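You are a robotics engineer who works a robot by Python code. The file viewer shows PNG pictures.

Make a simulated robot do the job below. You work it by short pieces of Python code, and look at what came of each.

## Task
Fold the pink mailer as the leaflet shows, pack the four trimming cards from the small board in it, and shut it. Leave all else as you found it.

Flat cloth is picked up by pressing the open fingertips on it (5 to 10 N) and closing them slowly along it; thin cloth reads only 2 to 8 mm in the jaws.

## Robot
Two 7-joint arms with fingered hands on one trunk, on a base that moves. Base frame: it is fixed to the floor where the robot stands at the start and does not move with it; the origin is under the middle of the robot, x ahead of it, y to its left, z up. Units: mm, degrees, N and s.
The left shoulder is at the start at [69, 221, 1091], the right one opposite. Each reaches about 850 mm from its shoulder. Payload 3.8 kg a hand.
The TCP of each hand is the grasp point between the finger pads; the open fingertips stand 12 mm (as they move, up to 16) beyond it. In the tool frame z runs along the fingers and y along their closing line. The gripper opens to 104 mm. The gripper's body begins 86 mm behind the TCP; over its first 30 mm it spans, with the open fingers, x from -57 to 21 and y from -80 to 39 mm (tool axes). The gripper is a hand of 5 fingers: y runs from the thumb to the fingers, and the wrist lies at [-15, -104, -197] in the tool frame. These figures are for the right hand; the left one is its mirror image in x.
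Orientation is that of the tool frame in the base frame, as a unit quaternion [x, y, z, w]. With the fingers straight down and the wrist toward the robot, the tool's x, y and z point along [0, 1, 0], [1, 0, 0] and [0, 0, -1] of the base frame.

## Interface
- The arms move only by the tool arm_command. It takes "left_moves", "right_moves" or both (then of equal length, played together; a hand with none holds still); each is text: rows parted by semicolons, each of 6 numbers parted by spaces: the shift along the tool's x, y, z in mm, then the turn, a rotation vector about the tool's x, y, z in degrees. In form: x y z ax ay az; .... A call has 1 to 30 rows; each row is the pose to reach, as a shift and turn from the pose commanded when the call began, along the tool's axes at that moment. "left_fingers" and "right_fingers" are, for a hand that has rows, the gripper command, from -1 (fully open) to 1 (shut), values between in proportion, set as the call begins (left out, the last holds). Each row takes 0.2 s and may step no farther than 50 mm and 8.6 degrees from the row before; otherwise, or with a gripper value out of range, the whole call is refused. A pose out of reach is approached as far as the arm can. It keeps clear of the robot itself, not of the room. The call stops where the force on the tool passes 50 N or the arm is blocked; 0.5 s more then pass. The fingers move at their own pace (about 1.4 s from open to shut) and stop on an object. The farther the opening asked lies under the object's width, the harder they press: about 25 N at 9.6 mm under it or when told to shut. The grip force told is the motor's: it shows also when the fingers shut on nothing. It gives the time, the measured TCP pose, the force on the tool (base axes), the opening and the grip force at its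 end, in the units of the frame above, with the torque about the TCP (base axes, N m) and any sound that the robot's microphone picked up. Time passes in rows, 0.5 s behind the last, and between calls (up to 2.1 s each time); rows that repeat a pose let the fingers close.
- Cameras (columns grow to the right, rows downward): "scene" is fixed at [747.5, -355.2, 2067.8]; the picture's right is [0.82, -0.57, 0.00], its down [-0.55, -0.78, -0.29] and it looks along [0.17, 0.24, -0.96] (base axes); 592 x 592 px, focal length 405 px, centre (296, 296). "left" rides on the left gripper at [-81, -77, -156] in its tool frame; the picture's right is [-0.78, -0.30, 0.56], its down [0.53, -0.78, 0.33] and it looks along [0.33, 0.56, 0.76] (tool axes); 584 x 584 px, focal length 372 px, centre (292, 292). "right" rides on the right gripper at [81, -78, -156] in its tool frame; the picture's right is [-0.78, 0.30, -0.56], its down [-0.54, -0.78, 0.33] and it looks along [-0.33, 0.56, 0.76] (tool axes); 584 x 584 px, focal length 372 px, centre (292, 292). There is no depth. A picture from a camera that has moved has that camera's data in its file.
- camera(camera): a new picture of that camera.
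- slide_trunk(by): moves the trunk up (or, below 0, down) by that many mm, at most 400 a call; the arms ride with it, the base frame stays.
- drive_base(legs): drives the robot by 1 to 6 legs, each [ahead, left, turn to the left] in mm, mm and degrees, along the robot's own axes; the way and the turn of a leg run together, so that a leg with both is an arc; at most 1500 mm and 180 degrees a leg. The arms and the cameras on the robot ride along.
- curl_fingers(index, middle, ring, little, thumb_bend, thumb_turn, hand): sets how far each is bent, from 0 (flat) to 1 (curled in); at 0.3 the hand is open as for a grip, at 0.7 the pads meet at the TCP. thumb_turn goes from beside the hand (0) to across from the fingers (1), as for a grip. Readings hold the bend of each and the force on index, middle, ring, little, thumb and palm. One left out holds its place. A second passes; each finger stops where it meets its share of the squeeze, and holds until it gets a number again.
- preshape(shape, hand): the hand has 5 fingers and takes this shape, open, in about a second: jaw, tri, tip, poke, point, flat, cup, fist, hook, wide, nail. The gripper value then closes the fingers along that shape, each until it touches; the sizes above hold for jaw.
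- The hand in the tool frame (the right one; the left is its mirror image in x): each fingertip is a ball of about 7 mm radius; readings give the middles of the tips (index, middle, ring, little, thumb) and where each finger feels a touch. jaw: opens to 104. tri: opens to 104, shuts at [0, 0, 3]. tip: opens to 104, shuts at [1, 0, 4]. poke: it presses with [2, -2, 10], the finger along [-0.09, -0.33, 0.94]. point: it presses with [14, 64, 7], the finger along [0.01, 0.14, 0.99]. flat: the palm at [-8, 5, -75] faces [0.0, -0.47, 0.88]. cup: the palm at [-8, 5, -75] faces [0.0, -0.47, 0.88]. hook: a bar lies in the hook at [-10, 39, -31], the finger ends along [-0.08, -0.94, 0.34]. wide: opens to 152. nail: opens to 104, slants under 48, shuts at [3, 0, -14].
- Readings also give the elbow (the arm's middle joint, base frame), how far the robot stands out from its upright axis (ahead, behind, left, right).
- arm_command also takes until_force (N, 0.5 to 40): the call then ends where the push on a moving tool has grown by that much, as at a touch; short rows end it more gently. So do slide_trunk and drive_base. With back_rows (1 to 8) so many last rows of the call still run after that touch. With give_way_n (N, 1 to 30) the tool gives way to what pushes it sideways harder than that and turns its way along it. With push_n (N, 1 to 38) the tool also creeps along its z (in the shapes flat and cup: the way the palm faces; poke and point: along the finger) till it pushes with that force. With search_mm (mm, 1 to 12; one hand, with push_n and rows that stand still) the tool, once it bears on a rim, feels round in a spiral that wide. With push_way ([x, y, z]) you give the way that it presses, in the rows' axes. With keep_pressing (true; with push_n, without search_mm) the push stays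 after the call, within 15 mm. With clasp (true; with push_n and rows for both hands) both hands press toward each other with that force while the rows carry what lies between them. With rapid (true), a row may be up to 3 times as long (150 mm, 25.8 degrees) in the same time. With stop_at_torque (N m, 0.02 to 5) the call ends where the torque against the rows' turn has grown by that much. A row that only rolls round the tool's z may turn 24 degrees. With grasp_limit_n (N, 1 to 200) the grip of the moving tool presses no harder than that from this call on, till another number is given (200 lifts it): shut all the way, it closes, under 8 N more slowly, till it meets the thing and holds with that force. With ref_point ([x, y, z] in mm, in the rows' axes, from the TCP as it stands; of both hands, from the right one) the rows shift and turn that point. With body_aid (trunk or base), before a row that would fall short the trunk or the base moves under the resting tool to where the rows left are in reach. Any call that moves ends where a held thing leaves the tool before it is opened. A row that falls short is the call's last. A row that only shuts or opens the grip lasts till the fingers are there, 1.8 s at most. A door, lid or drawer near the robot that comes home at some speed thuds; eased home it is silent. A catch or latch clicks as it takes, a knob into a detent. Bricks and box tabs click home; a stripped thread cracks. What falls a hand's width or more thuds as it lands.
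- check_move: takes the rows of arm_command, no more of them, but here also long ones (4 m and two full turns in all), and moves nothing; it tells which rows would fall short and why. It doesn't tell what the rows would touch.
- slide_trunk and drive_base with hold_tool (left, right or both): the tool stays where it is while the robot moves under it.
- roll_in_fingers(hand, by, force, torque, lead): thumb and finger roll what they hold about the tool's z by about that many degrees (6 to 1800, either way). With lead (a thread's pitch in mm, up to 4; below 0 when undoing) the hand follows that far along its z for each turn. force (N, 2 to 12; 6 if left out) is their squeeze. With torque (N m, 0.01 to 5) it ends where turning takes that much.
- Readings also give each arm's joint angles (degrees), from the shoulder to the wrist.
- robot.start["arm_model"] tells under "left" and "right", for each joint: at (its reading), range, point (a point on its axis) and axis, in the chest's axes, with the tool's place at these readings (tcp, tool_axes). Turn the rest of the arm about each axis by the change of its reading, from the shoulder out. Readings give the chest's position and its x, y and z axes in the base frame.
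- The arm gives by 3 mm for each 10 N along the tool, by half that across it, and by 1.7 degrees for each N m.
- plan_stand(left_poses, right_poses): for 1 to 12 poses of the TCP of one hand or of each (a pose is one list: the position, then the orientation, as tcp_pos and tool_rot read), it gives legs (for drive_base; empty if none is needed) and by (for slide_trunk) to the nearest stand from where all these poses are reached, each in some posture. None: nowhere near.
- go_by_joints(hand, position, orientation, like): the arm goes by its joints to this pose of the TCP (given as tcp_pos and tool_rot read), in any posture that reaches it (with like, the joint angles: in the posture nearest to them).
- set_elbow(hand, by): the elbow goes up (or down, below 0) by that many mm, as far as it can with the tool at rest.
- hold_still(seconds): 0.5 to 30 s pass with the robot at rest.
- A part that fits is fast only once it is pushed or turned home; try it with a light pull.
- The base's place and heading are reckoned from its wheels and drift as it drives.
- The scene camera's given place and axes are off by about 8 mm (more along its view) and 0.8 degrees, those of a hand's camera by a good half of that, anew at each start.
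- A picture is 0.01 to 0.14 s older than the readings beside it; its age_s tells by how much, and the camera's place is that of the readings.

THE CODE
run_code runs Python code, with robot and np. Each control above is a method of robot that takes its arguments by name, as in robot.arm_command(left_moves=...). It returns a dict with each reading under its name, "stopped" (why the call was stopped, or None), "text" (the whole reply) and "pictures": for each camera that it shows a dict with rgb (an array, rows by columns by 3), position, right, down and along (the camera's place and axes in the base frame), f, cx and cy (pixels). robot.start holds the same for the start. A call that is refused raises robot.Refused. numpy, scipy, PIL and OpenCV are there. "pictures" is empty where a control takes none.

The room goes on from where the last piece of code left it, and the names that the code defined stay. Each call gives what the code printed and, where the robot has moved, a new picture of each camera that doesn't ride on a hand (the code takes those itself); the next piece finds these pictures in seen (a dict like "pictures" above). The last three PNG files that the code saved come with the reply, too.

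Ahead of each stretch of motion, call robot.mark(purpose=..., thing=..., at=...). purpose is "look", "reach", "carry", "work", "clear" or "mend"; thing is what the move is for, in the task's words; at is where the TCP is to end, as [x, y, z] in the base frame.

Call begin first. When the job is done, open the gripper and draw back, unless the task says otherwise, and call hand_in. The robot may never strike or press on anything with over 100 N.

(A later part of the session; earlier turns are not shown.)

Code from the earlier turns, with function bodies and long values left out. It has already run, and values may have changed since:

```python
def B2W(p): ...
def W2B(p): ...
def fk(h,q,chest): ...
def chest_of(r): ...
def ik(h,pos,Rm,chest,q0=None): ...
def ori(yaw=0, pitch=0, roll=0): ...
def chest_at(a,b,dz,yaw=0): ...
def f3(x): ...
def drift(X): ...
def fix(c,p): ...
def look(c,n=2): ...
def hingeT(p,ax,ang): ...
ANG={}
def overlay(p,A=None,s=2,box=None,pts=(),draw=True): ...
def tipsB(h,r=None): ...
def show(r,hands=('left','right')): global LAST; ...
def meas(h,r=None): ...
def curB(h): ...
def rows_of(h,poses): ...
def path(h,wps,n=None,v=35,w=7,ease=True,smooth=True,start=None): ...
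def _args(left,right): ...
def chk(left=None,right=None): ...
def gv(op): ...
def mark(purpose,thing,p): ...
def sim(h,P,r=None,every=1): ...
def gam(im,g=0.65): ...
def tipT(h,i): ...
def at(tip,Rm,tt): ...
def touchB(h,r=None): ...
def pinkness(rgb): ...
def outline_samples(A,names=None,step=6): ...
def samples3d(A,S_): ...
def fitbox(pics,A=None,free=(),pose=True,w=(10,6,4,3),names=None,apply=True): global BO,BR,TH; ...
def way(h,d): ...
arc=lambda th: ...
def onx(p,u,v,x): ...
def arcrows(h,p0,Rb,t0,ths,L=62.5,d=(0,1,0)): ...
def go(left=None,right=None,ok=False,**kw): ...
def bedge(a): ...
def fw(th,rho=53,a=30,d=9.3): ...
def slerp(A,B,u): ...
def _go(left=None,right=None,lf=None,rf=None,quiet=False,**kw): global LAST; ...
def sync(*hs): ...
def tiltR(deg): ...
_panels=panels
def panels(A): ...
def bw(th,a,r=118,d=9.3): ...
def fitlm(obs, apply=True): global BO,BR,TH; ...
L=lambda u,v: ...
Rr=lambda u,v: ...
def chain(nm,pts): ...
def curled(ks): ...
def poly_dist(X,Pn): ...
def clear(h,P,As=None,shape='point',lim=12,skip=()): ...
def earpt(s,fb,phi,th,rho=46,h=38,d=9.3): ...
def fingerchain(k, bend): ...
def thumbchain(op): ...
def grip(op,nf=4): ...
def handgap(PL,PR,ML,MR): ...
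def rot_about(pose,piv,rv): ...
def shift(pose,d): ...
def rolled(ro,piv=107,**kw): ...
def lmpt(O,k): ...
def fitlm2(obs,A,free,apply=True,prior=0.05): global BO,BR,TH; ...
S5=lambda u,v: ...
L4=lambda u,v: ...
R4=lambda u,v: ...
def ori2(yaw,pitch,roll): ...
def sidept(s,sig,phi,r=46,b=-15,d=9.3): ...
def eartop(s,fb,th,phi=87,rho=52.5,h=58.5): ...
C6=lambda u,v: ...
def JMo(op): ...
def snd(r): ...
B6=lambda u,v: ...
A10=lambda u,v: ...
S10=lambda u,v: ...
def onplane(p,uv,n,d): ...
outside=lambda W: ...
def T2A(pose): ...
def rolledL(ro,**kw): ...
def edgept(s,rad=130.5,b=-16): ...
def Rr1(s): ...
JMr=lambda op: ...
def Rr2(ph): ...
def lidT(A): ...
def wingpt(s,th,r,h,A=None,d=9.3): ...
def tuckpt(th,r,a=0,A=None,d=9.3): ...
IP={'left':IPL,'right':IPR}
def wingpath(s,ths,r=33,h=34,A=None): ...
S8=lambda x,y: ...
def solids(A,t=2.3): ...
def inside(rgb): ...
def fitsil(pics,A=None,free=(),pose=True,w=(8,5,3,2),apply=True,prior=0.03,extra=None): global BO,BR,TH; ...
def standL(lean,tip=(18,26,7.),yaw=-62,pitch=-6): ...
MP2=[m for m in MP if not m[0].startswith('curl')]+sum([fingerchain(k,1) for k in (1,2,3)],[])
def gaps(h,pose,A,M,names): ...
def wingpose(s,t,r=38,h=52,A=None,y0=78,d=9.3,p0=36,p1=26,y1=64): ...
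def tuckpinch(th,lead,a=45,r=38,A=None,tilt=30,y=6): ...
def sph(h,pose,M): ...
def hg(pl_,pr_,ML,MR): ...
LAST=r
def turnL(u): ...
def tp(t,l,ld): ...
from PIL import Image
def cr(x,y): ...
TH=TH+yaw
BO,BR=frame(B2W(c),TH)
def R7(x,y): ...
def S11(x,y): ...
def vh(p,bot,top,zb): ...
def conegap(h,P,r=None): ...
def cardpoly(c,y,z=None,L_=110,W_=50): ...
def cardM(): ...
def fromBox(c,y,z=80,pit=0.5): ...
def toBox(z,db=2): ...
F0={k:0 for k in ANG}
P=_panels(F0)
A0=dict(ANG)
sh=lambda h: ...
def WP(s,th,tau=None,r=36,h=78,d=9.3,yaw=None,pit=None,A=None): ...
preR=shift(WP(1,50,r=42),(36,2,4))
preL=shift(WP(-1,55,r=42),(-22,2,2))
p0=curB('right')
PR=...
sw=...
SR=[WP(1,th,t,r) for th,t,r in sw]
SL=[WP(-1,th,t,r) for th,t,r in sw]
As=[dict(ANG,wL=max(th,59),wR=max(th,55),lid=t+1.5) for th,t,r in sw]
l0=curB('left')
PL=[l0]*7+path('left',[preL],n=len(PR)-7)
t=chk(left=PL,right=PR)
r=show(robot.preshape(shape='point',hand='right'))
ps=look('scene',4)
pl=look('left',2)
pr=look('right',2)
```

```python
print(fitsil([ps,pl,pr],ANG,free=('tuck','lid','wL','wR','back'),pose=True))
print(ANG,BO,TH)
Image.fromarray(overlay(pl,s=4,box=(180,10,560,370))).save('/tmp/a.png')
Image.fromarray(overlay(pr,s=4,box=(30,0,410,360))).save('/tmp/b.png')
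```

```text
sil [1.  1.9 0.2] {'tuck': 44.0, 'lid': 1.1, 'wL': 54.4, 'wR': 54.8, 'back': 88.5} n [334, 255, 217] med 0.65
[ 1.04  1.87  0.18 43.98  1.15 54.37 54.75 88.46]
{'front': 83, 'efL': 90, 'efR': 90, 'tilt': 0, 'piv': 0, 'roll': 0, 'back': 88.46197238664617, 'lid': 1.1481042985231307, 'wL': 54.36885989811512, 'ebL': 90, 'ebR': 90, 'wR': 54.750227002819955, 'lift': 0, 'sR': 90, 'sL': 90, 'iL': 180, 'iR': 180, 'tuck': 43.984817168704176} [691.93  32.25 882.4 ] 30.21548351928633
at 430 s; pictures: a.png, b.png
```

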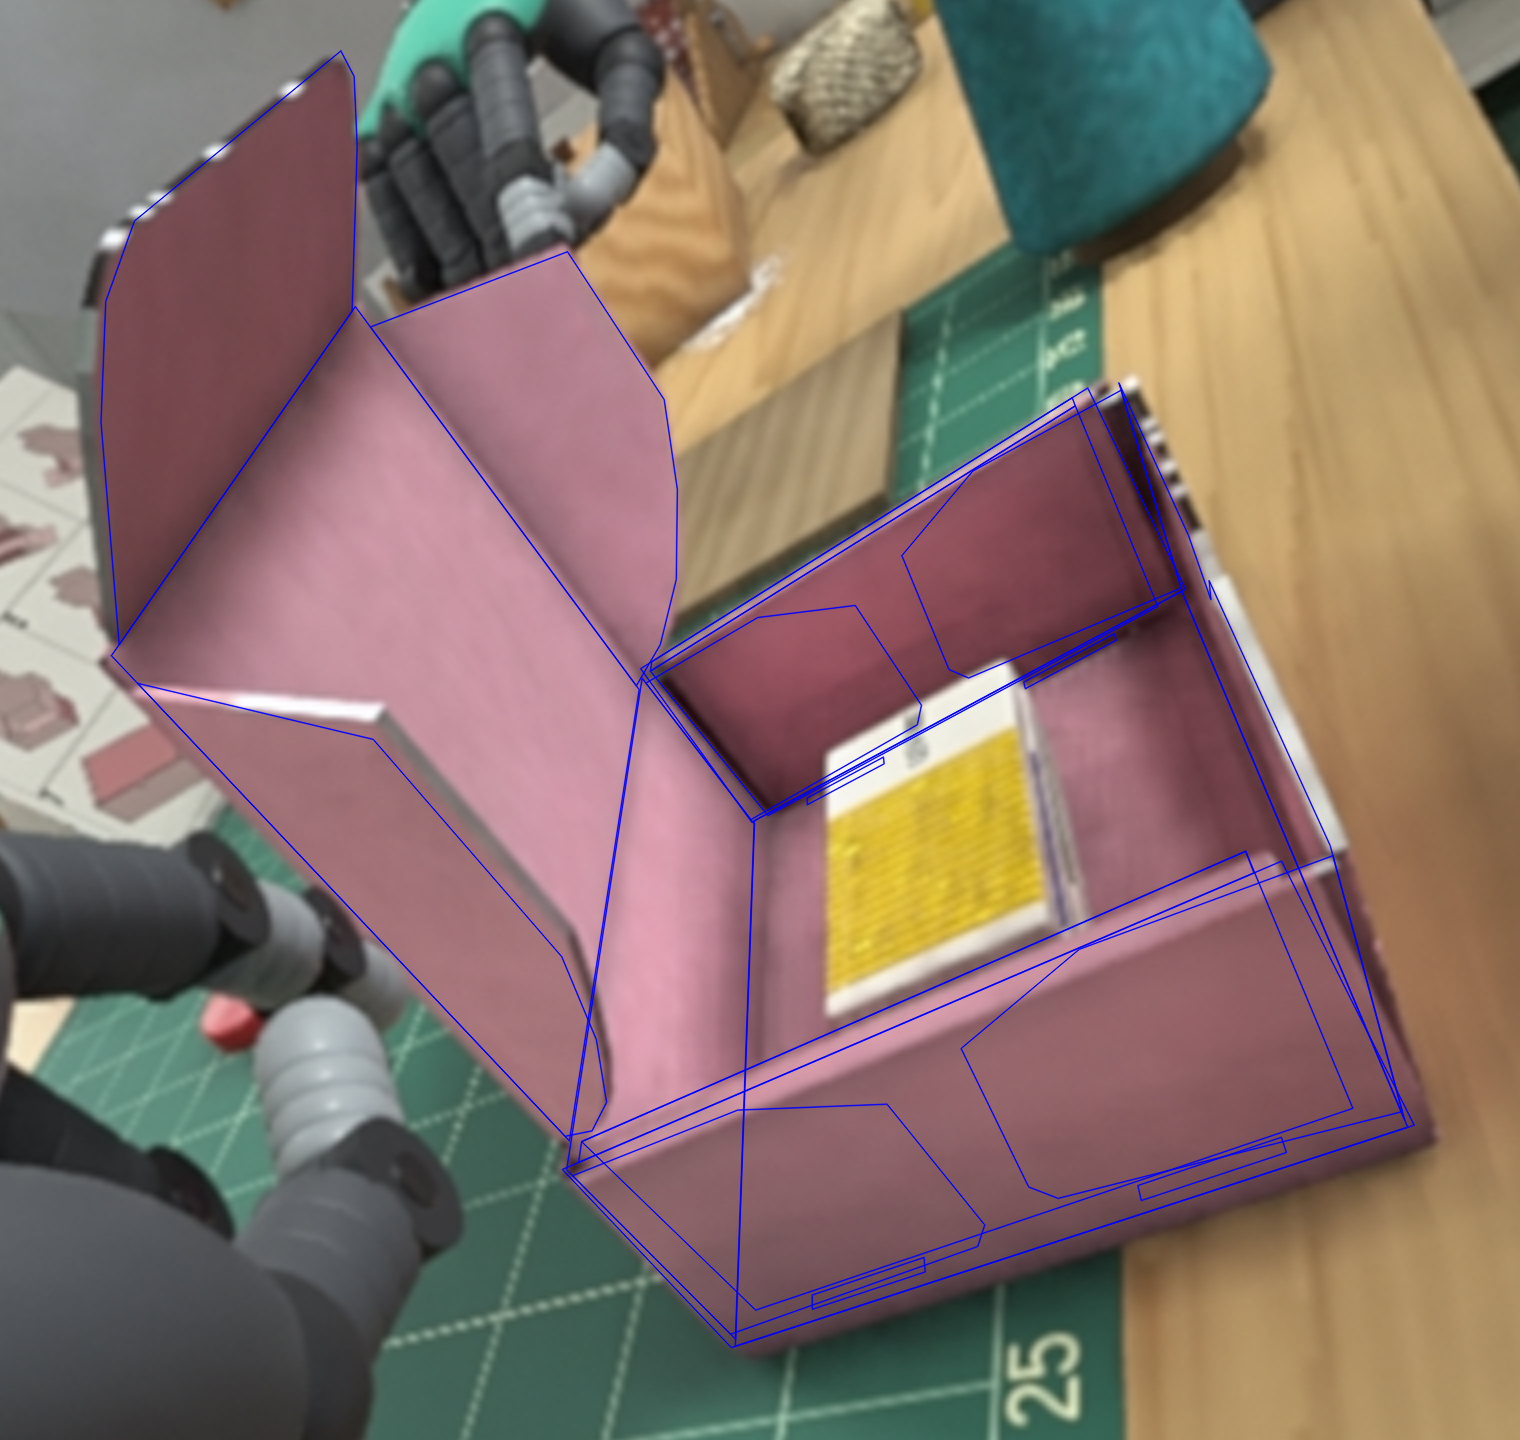

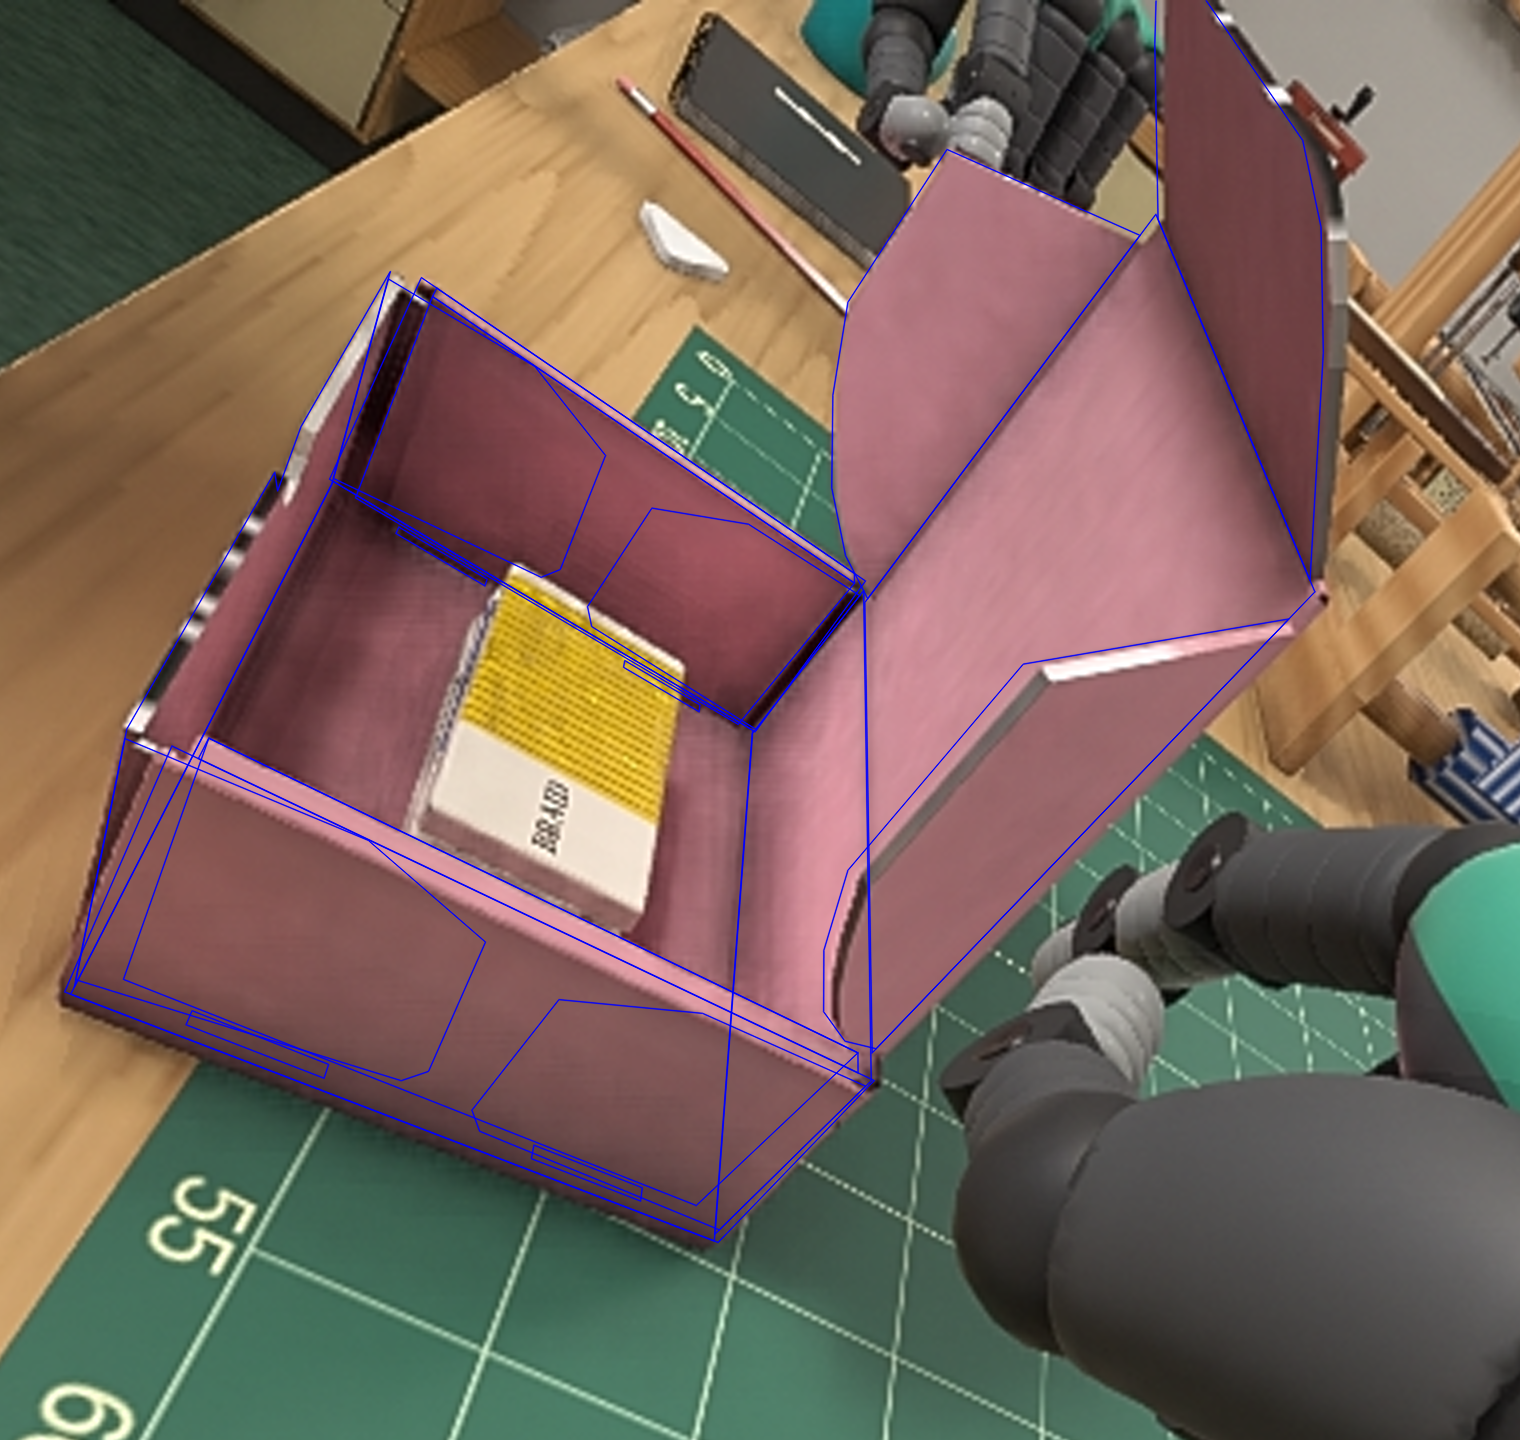

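```python
ANG.update(wL=60,wR=53)
mark('work','lid wings of the pink mailer',WP(1,100,0,35)[0])
aR=[WP(1,42,-0.4,42.5,d=13),WP(1,49,-0.4,42)];aL=[WP(-1,50,-0.4,42.5,d=12),WP(-1,56,-0.4,42)]
mid=lambda A_,B_:((A_[0]+B_[0])/2,B_[1])
aR=[mid(curB('right'),aR[0])]+aR;aL=[mid(curB('left'),aL[0])]+aL
r=go(left=aL,right=aR)
ths=(58,66,74,82,88,94,100)
SR=[WP(1,th,-0.4,np.interp(th,[53,100],[42,35])) for th in ths];SL=[WP(-1,th+(100-th)*0.14,-0.4,np.interp(th,[53,100],[41.5,35])) for th in ths]
r=go(left=SL,right=SR,until_force=7)
ps=look('scene',4);pl=look('left',2);pr=look('right',2)
ANG.update(wL=100,wR=100)
Image.fromarray(overlay(ps,s=8,box=(110,230,300,390))).save('/tmp/a.png')
Image.fromarray(np.hstack([overlay(pl,s=1.6),overlay(pr,s=1.6)])).save('/tmp/c.png')
```

```text
t 431.6 stopped: None
  > left joints allow a turn about the tool's z of: [130.0, -200.0]
  > right joints allow a turn about the tool's z of: [40.0, -130.0]
 left: tcp [-186.1   38.7  114.9] ypr [-74.2  24.1  -0.1] F [ 0.1 -0.5  0. ] open 0.0 ff [0.0, 0.0, 0.1, 0.0, 0.0, 0.0] elbow [-455. -306.  201.] q [ 39.  42. -34.  92. 103. -66. -59.]
 right: tcp [193.3  43.9 121.1] ypr [75.9 18.7  0. ] F [0.2 0.5 0.7] open 0.0 ff [0.0, 0.1, 0.0, 0.0, 0.0, 0.0] elbow [ 445. -295.  293.] q [ 33.  72. -34.  96. 125. -60. -70.]
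t 433.6 stopped: None
  > left joints allow a turn about the tool's z of: [130.0, -200.0]
  > right joints allow a turn about the tool's z of: [40.0, -130.0]
  > left_touch: [[-18.8, 66.8, 5.6], -, -, -, -]
  > right_touch: [[17.0, 66.7, 5.8], -, -, -, -]
 left: tcp [-160.6   31.6  114. ] ypr [-74.2  24.1  -0.1] F [-0.4 -1.6 -0.6] open 95.9 ff [1.1, 0.1, 0.0, 0.0, 0.1, 0.1] elbow [-454. -303.  200.] q [ 39.  41. -37.  95. 101. -63. -56.]
 right: tcp [160.8  33.4 122.4] ypr [75.8 18.8  0.1] F [ 0.3  0.1 -0.1] open 95.9 ff [0.7, 0.0, 0.1, 0.0, 0.1, 0.0] elbow [ 444. -298.  288.] q [ 32.  71. -35. 101. 122. -56. -65.]
at 434 s; pictures: scene, a.png, c.png
```

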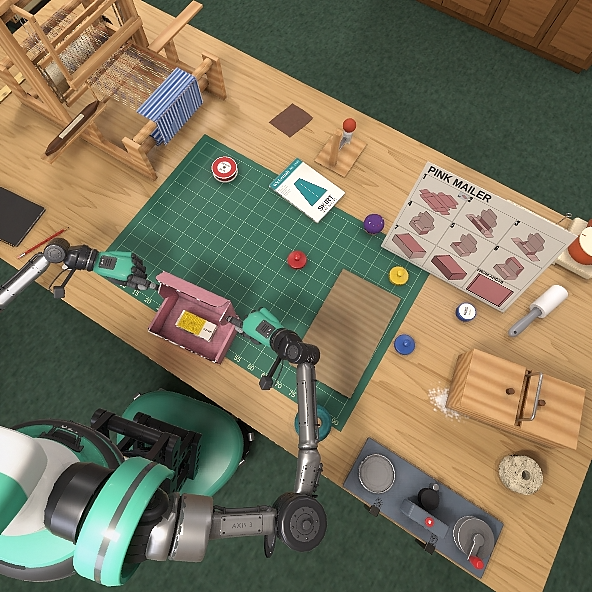

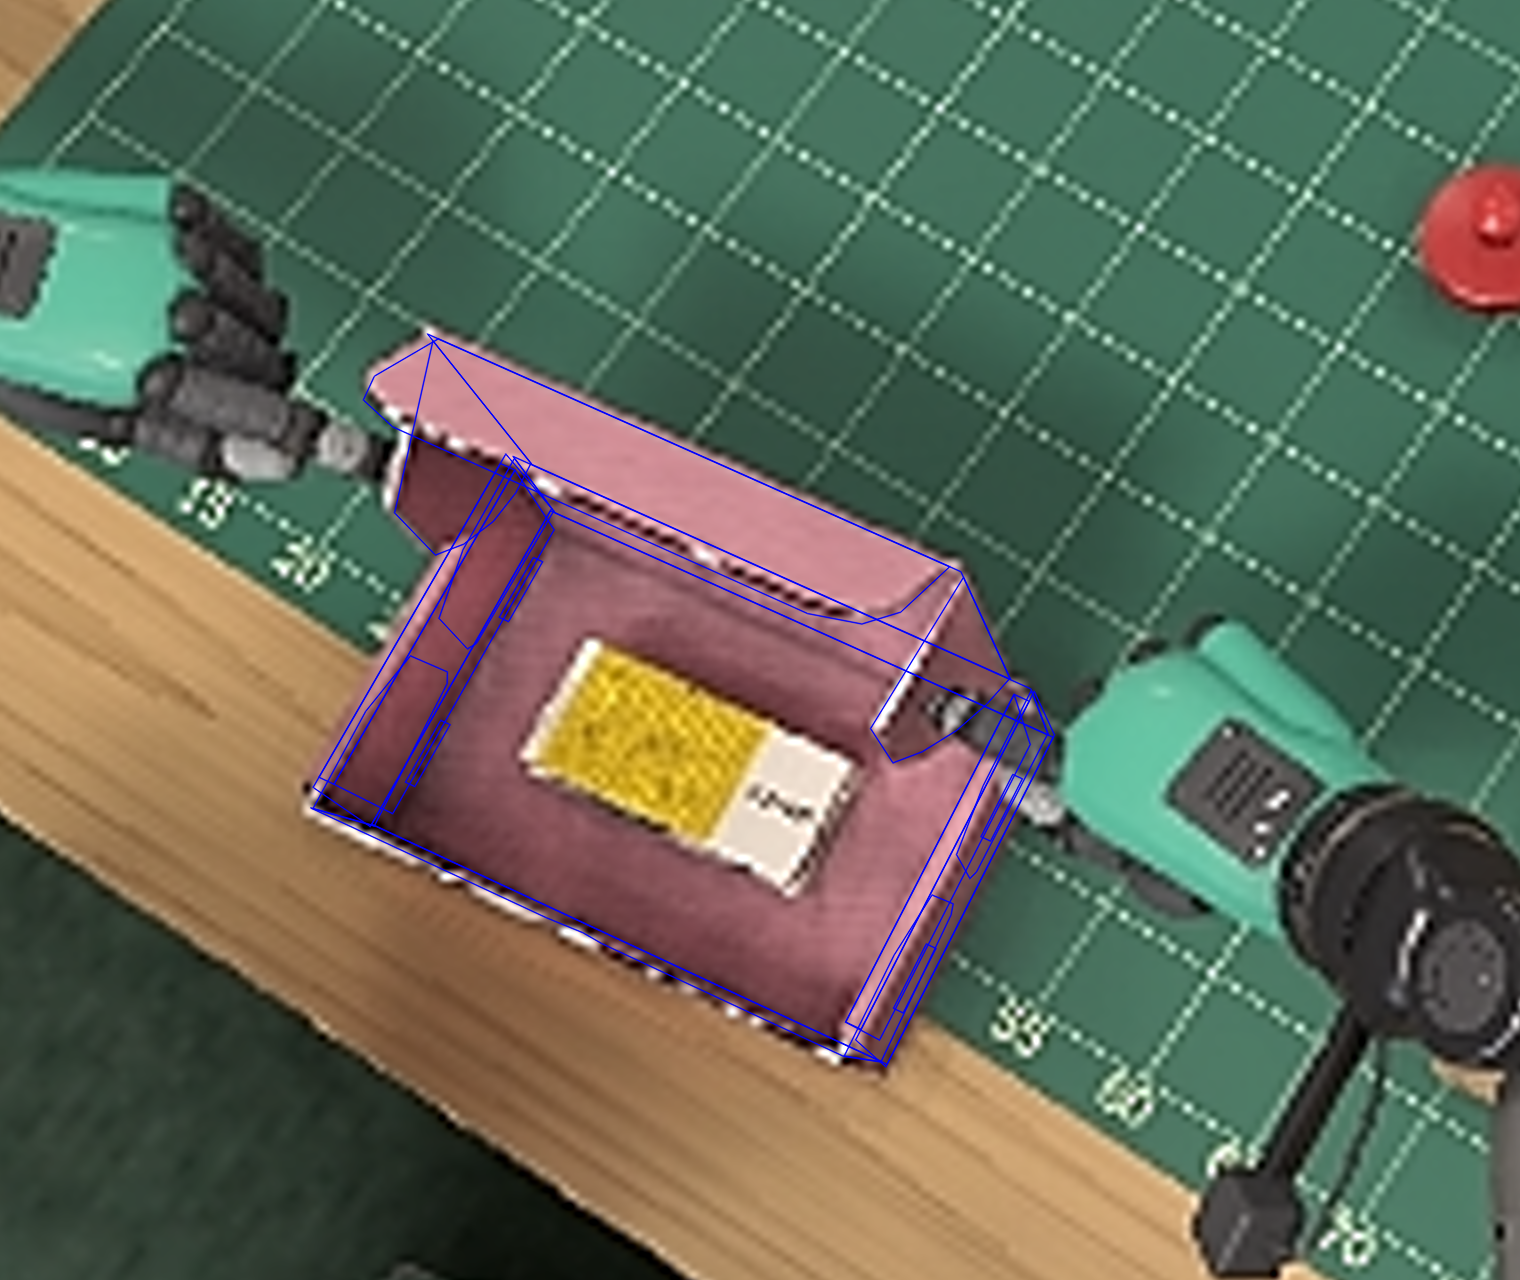

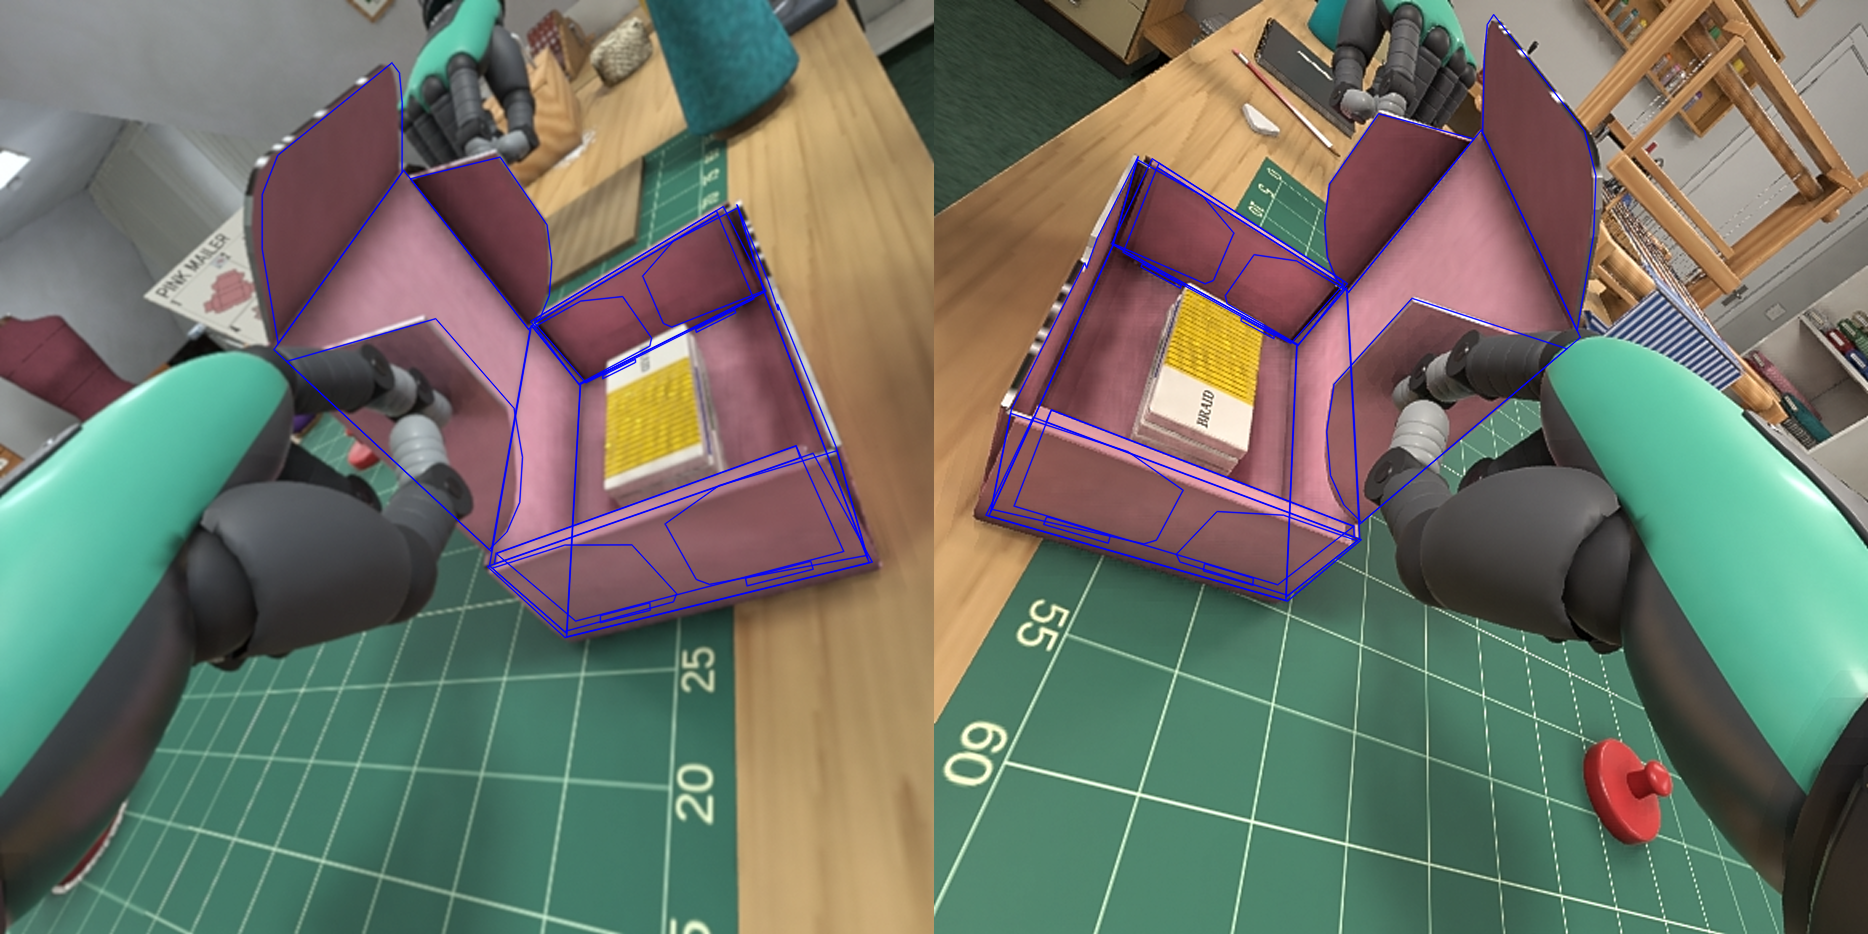

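```python
st=[(104,0,34,78),(108,3,34,77.5),(108,7,34,77),(108,11,34,76.5),(108,14,34,76)]
SR=[WP(1,th,t,r_,h_) for th,t,r_,h_ in st];SL=[WP(-1,th,t,r_,h_) for th,t,r_,h_ in st]
mark('work','lid of the pink mailer',WP(1,100,50,34,75)[0])
r=go(left=SL,right=SR,until_force=7)
ps=look('scene',4);pl=look('left',2);pr=look('right',2)
ANG.update(wL=108,wR=108,lid=14+90-ANG['back'])
Image.fromarray(overlay(ps,s=8,box=(110,230,300,390))).save('/tmp/a.png')
Image.fromarray(np.hstack([overlay(pl,s=1.6),overlay(pr,s=1.6)])).save('/tmp/c.png')
```

```text
t 435.2 stopped: None
  > left joints allow a turn about the tool's z of: [140.0, -190.0]
  > right joints allow a turn about the tool's z of: [30.0, -140.0]
  > left_touch: [[-10.7, 69.4, 4.7], -, -, -, -]
  > right_touch: [[10.6, 73.2, 3.0], -, -, -, -]
 left: tcp [-154.9   15.2  102.1] ypr [-74.4  24.1  -0. ] F [-1.3 -0.9  0.1] open 0.2 ff [1.0, 0.1, 0.0, 0.0, 0.1, 0.1] elbow [-455. -320.  194.] q [ 35.  43. -36.  99. 100. -60. -56.]
 right: tcp [157.3  17.1 108.6] ypr [75.9 18.7  0. ] F [ 1.4  0.1 -0.8] open 0.1 ff [1.0, 0.0, 0.0, 0.1, 0.1, 0.0] elbow [ 451. -311.  297.] q [ 28.  74. -35. 104. 123. -53. -66.]
at 435 s; pictures: scene, a.png, c.png
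```

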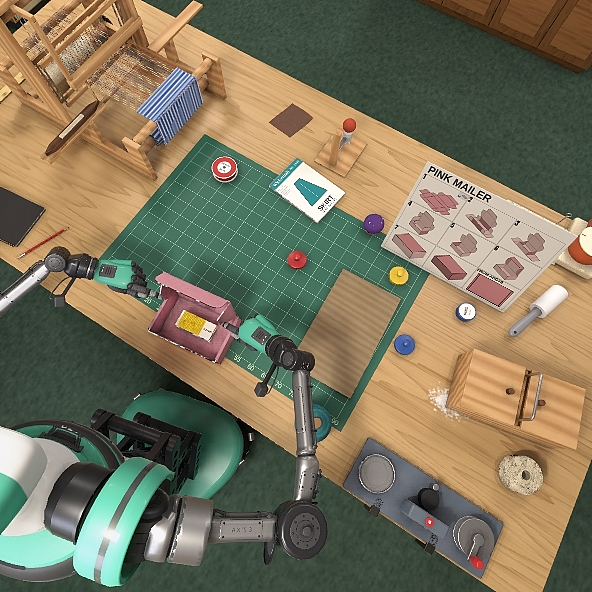

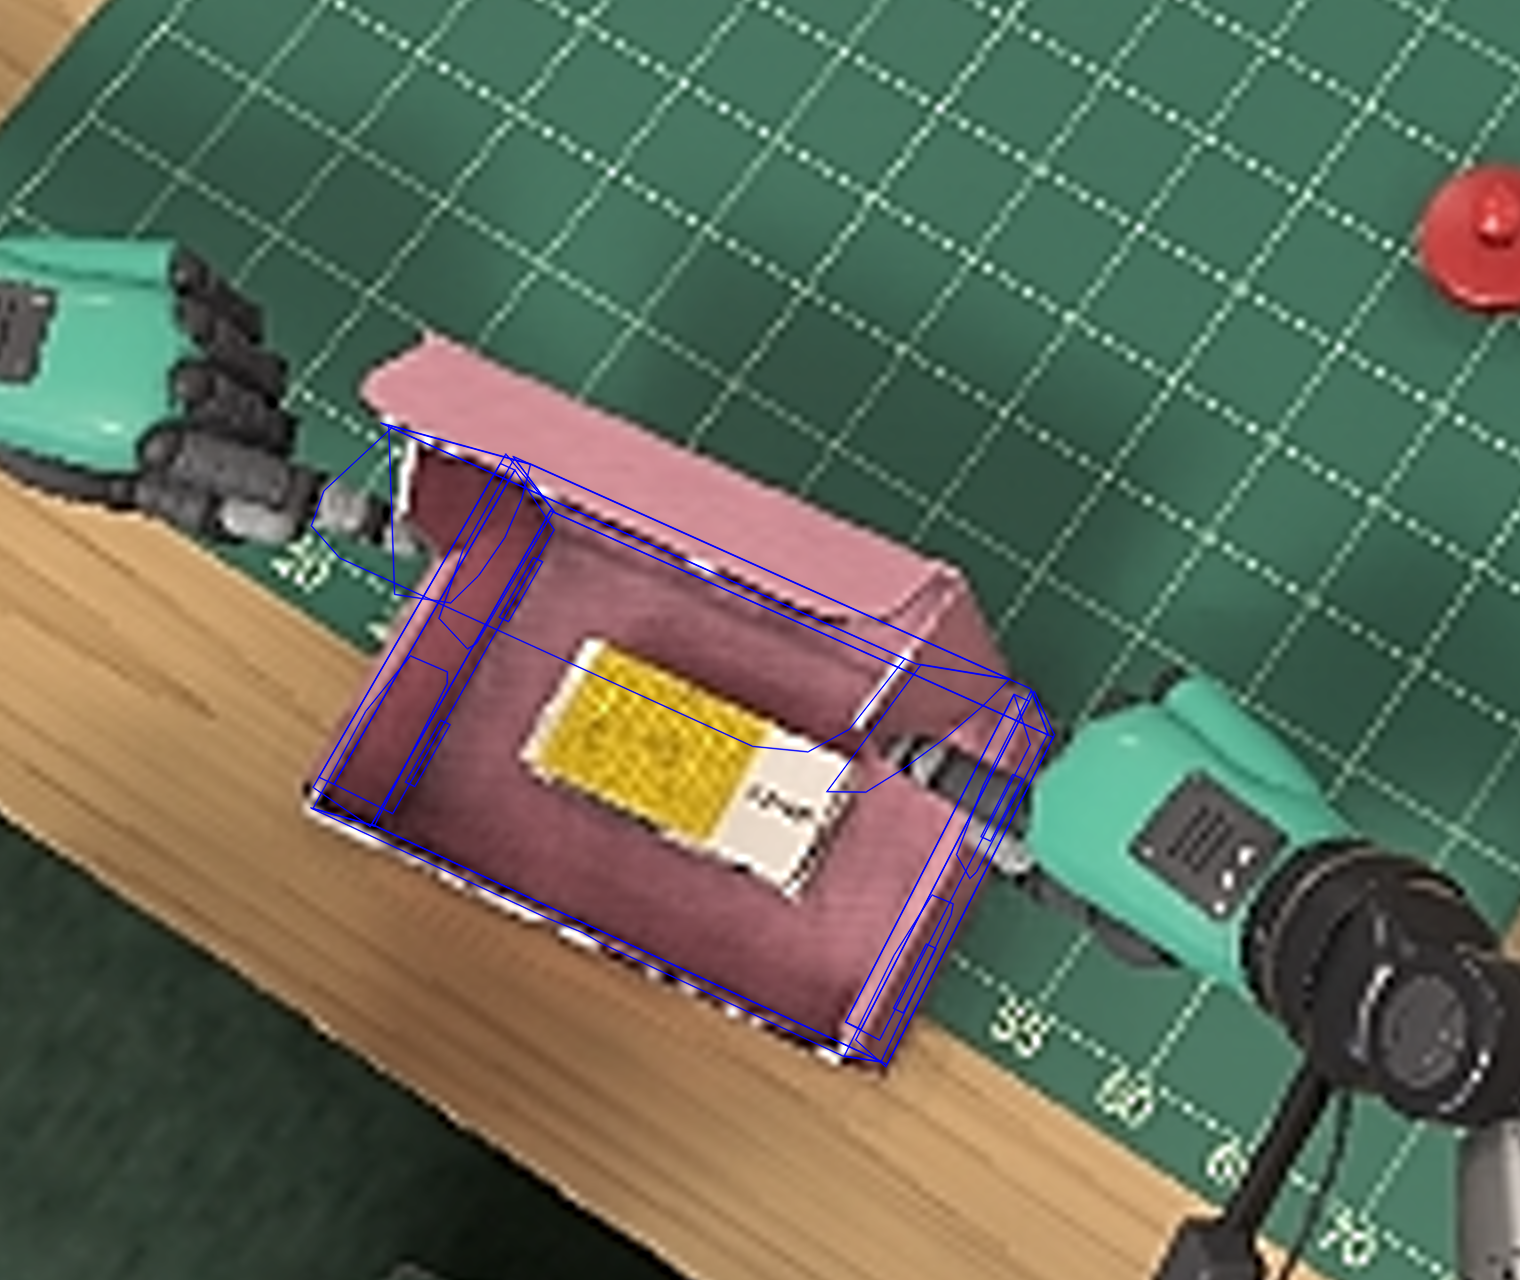

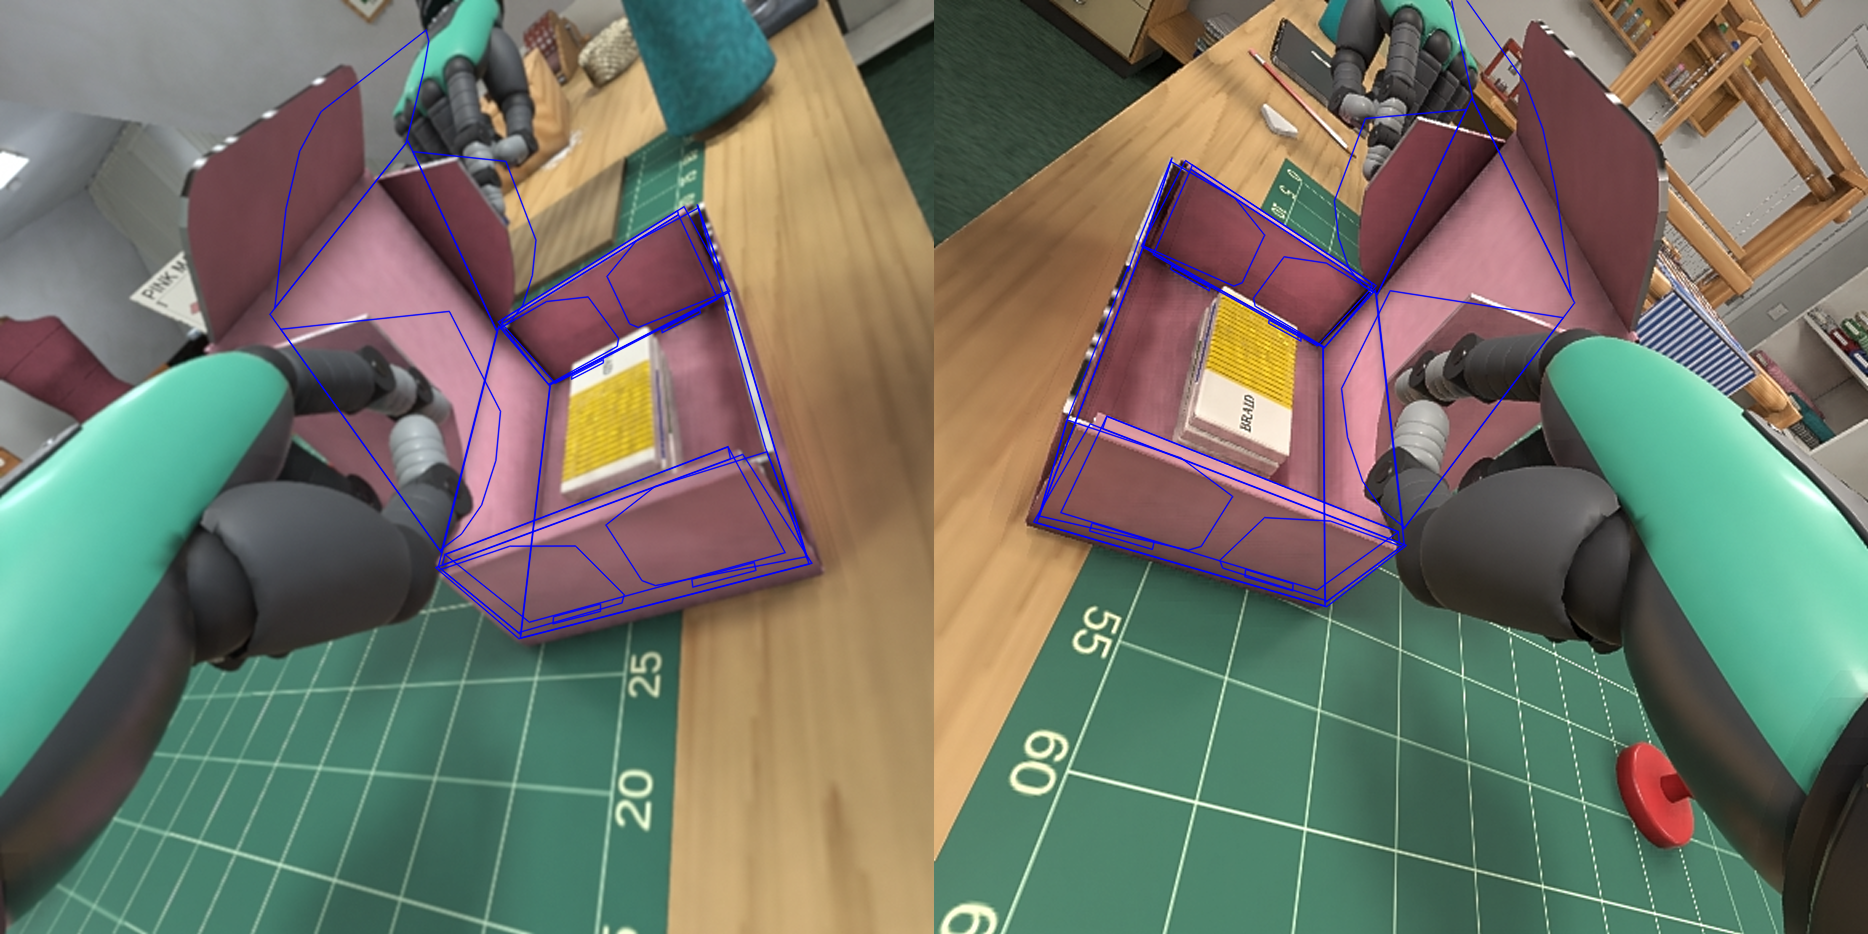

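```python
ANG.update(lid=2,wL=103,wR=103)
print(fitsil([ps,pl,pr],ANG,free=('tuck','lid','wL','wR','back'),pose=True))
print(ANG,BO,TH)
for h in ('left','right'):
    p,Rm=curB(h);print(h,(p+Rm@IP[h]).round(1))
for b in (0,0.05,0.1,0.15,0.2,0.3): print(b,[(np.round(m[1]),round(m[2],1)) for m in fingerchain(2,b)][::4]+[np.round(fingerchain(2,b)[-1][1],1)])
print([(m[0],np.round(m[1]).tolist(),round(m[2],1)) for m in MP2 if m[0] not in('palm','palmT','cam','camT')][::2])
Image.fromarray(np.hstack([overlay(pl,s=1.6),overlay(pr,s=1.6)])).save('/tmp/c.png')
```

```text
sil [-1.6 -1.5 -0.1] {'tuck': 45.8, 'lid': 2.4, 'wL': 112.8, 'wR': 109.3, 'back': 87.8} n [277, 181, 115] med 0.6
[ -1.61  -1.52  -0.09  45.79   2.44 112.76 109.27  87.79]
{'front': 83, 'efL': 90, 'efR': 90, 'tilt': 0, 'piv': 0, 'roll': 0, 'back': 87.7897445086704, 'lid': 2.444590564095469, 'wL': 112.75855731994403, 'ebL': 90, 'ebR': 90, 'wR': 109.27446136183389, 'lift': 0, 'sR': 90, 'sL': 90, 'iL': 180, 'iR': 180, 'tuck': 45.79126544298514} [689.81  32.88 882.4 ] 30.129669866272597
left [-93.8  17.5 127.7]
right [ 96.9  17.8 127.7]
0 [(array([-28.,  24., -74.]), 12.0), (array([-29.,  49., -62.]), 10.7), (array([-31.,  74., -47.]), 8.7), (array([-32.,  96., -29.]), 7), array([-32.,  96., -29.])]
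0.05 [(array([-28.,  24., -74.]), 12.0), (array([-29.,  53., -57.]), 10.4), (array([-31.,  76., -39.]), 8.0), array([-31.3,  89.8, -24.2])]
0.1 [(array([-28.,  24., -74.]), 12.0), (array([-29.,  52., -56.]), 10.4), (array([-31.,  78., -27.]), 7.5), array([-30.7,  83.7, -19.3])]
0.15 [(array([-28.,  24., -74.]), 12.0), (array([-29.,  51., -54.]), 10.4), (array([-30.,  73., -23.]), 7.5), array([-30. ,  77.5, -14.5])]
0.2 [(array([-28.,  24., -74.]), 12.0), (array([-29.,  50., -52.]), 10.4), (array([-29.,  65., -28.]), 8.0), array([-29.3,  71.3,  -9.7])]
0.3 [(array([-28.,  24., -74.]), 12.0), (array([-28.,  43., -53.]), 10.7), (array([-28.,  56., -27.]), 8.7), array([-28.,  59.,   0.])]
[('idx', [10.0, 24.0, -72.0], 12.0), ('idx', [11.0, 34.0, -62.0], 11.3), ('idx', [12.0, 45.0, -52.0], 10.7), ('idx', [13.0, 55.0, -42.0], 10.0), ('idx', [14.0, 60.0, -27.0], 8.7), ('idx', [15.0, 64.0, -11.0], 7.5), ('th', [15.0, -35.0, -85.0], 17.0), ('th', [16.0, -31.0, -71.0], 15.7), ('th', [17.0, -26.0, -56.0], 14.3), ('th', [18.0, -22.0, -42.0], 13.0), ('th', [18.0, -8.0, -32.0], 11.5), ('th', [18.0, 5.0, -22.0], 10.0), ('th', [18.0, 23.0, -26.0], 8.7), ('f1', [-10.0, 24.0, -72.0], 12.0), ('f1', [-10.0, 22.0, -56.0], 11.2), ('f1', [-10.0, 21.0, -40.0], 10.4), ('f1', [-10.0, 12.0, -33.0], 9.3), ('f1', [-10.0, -3.0, -35.0], 8.0), ('f1T', [-10.0, -9.0, -53.0], 7), ('f2', [-28.0, 23.0, -66.0], 11.6), ('f2', [-27.0, 22.0, -50.0], 10.8), ('f2', [-26.0, 20.0, -34.0], 10.0), ('f2', [-25.0, 5.0, -37.0], 8.7), ('f2', [-24.0, -6.0, -47.0], 7.5), ('f3', [-45.0, 24.0, -80.0], 12.0), ('f3', [-43.0, 22.0, -66.0], 11.2), ('f3', [-42.0, 21.0, -51.0], 10.4), ('f3', [-40.0, 12.0, -45.0], 9.3), ('f3', [-37.0, -3.0, -49.0], 8.0), ('f3T', [-37.0, -9.0, -67.0], 7)]
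at 435 s; pictures: c.png
```

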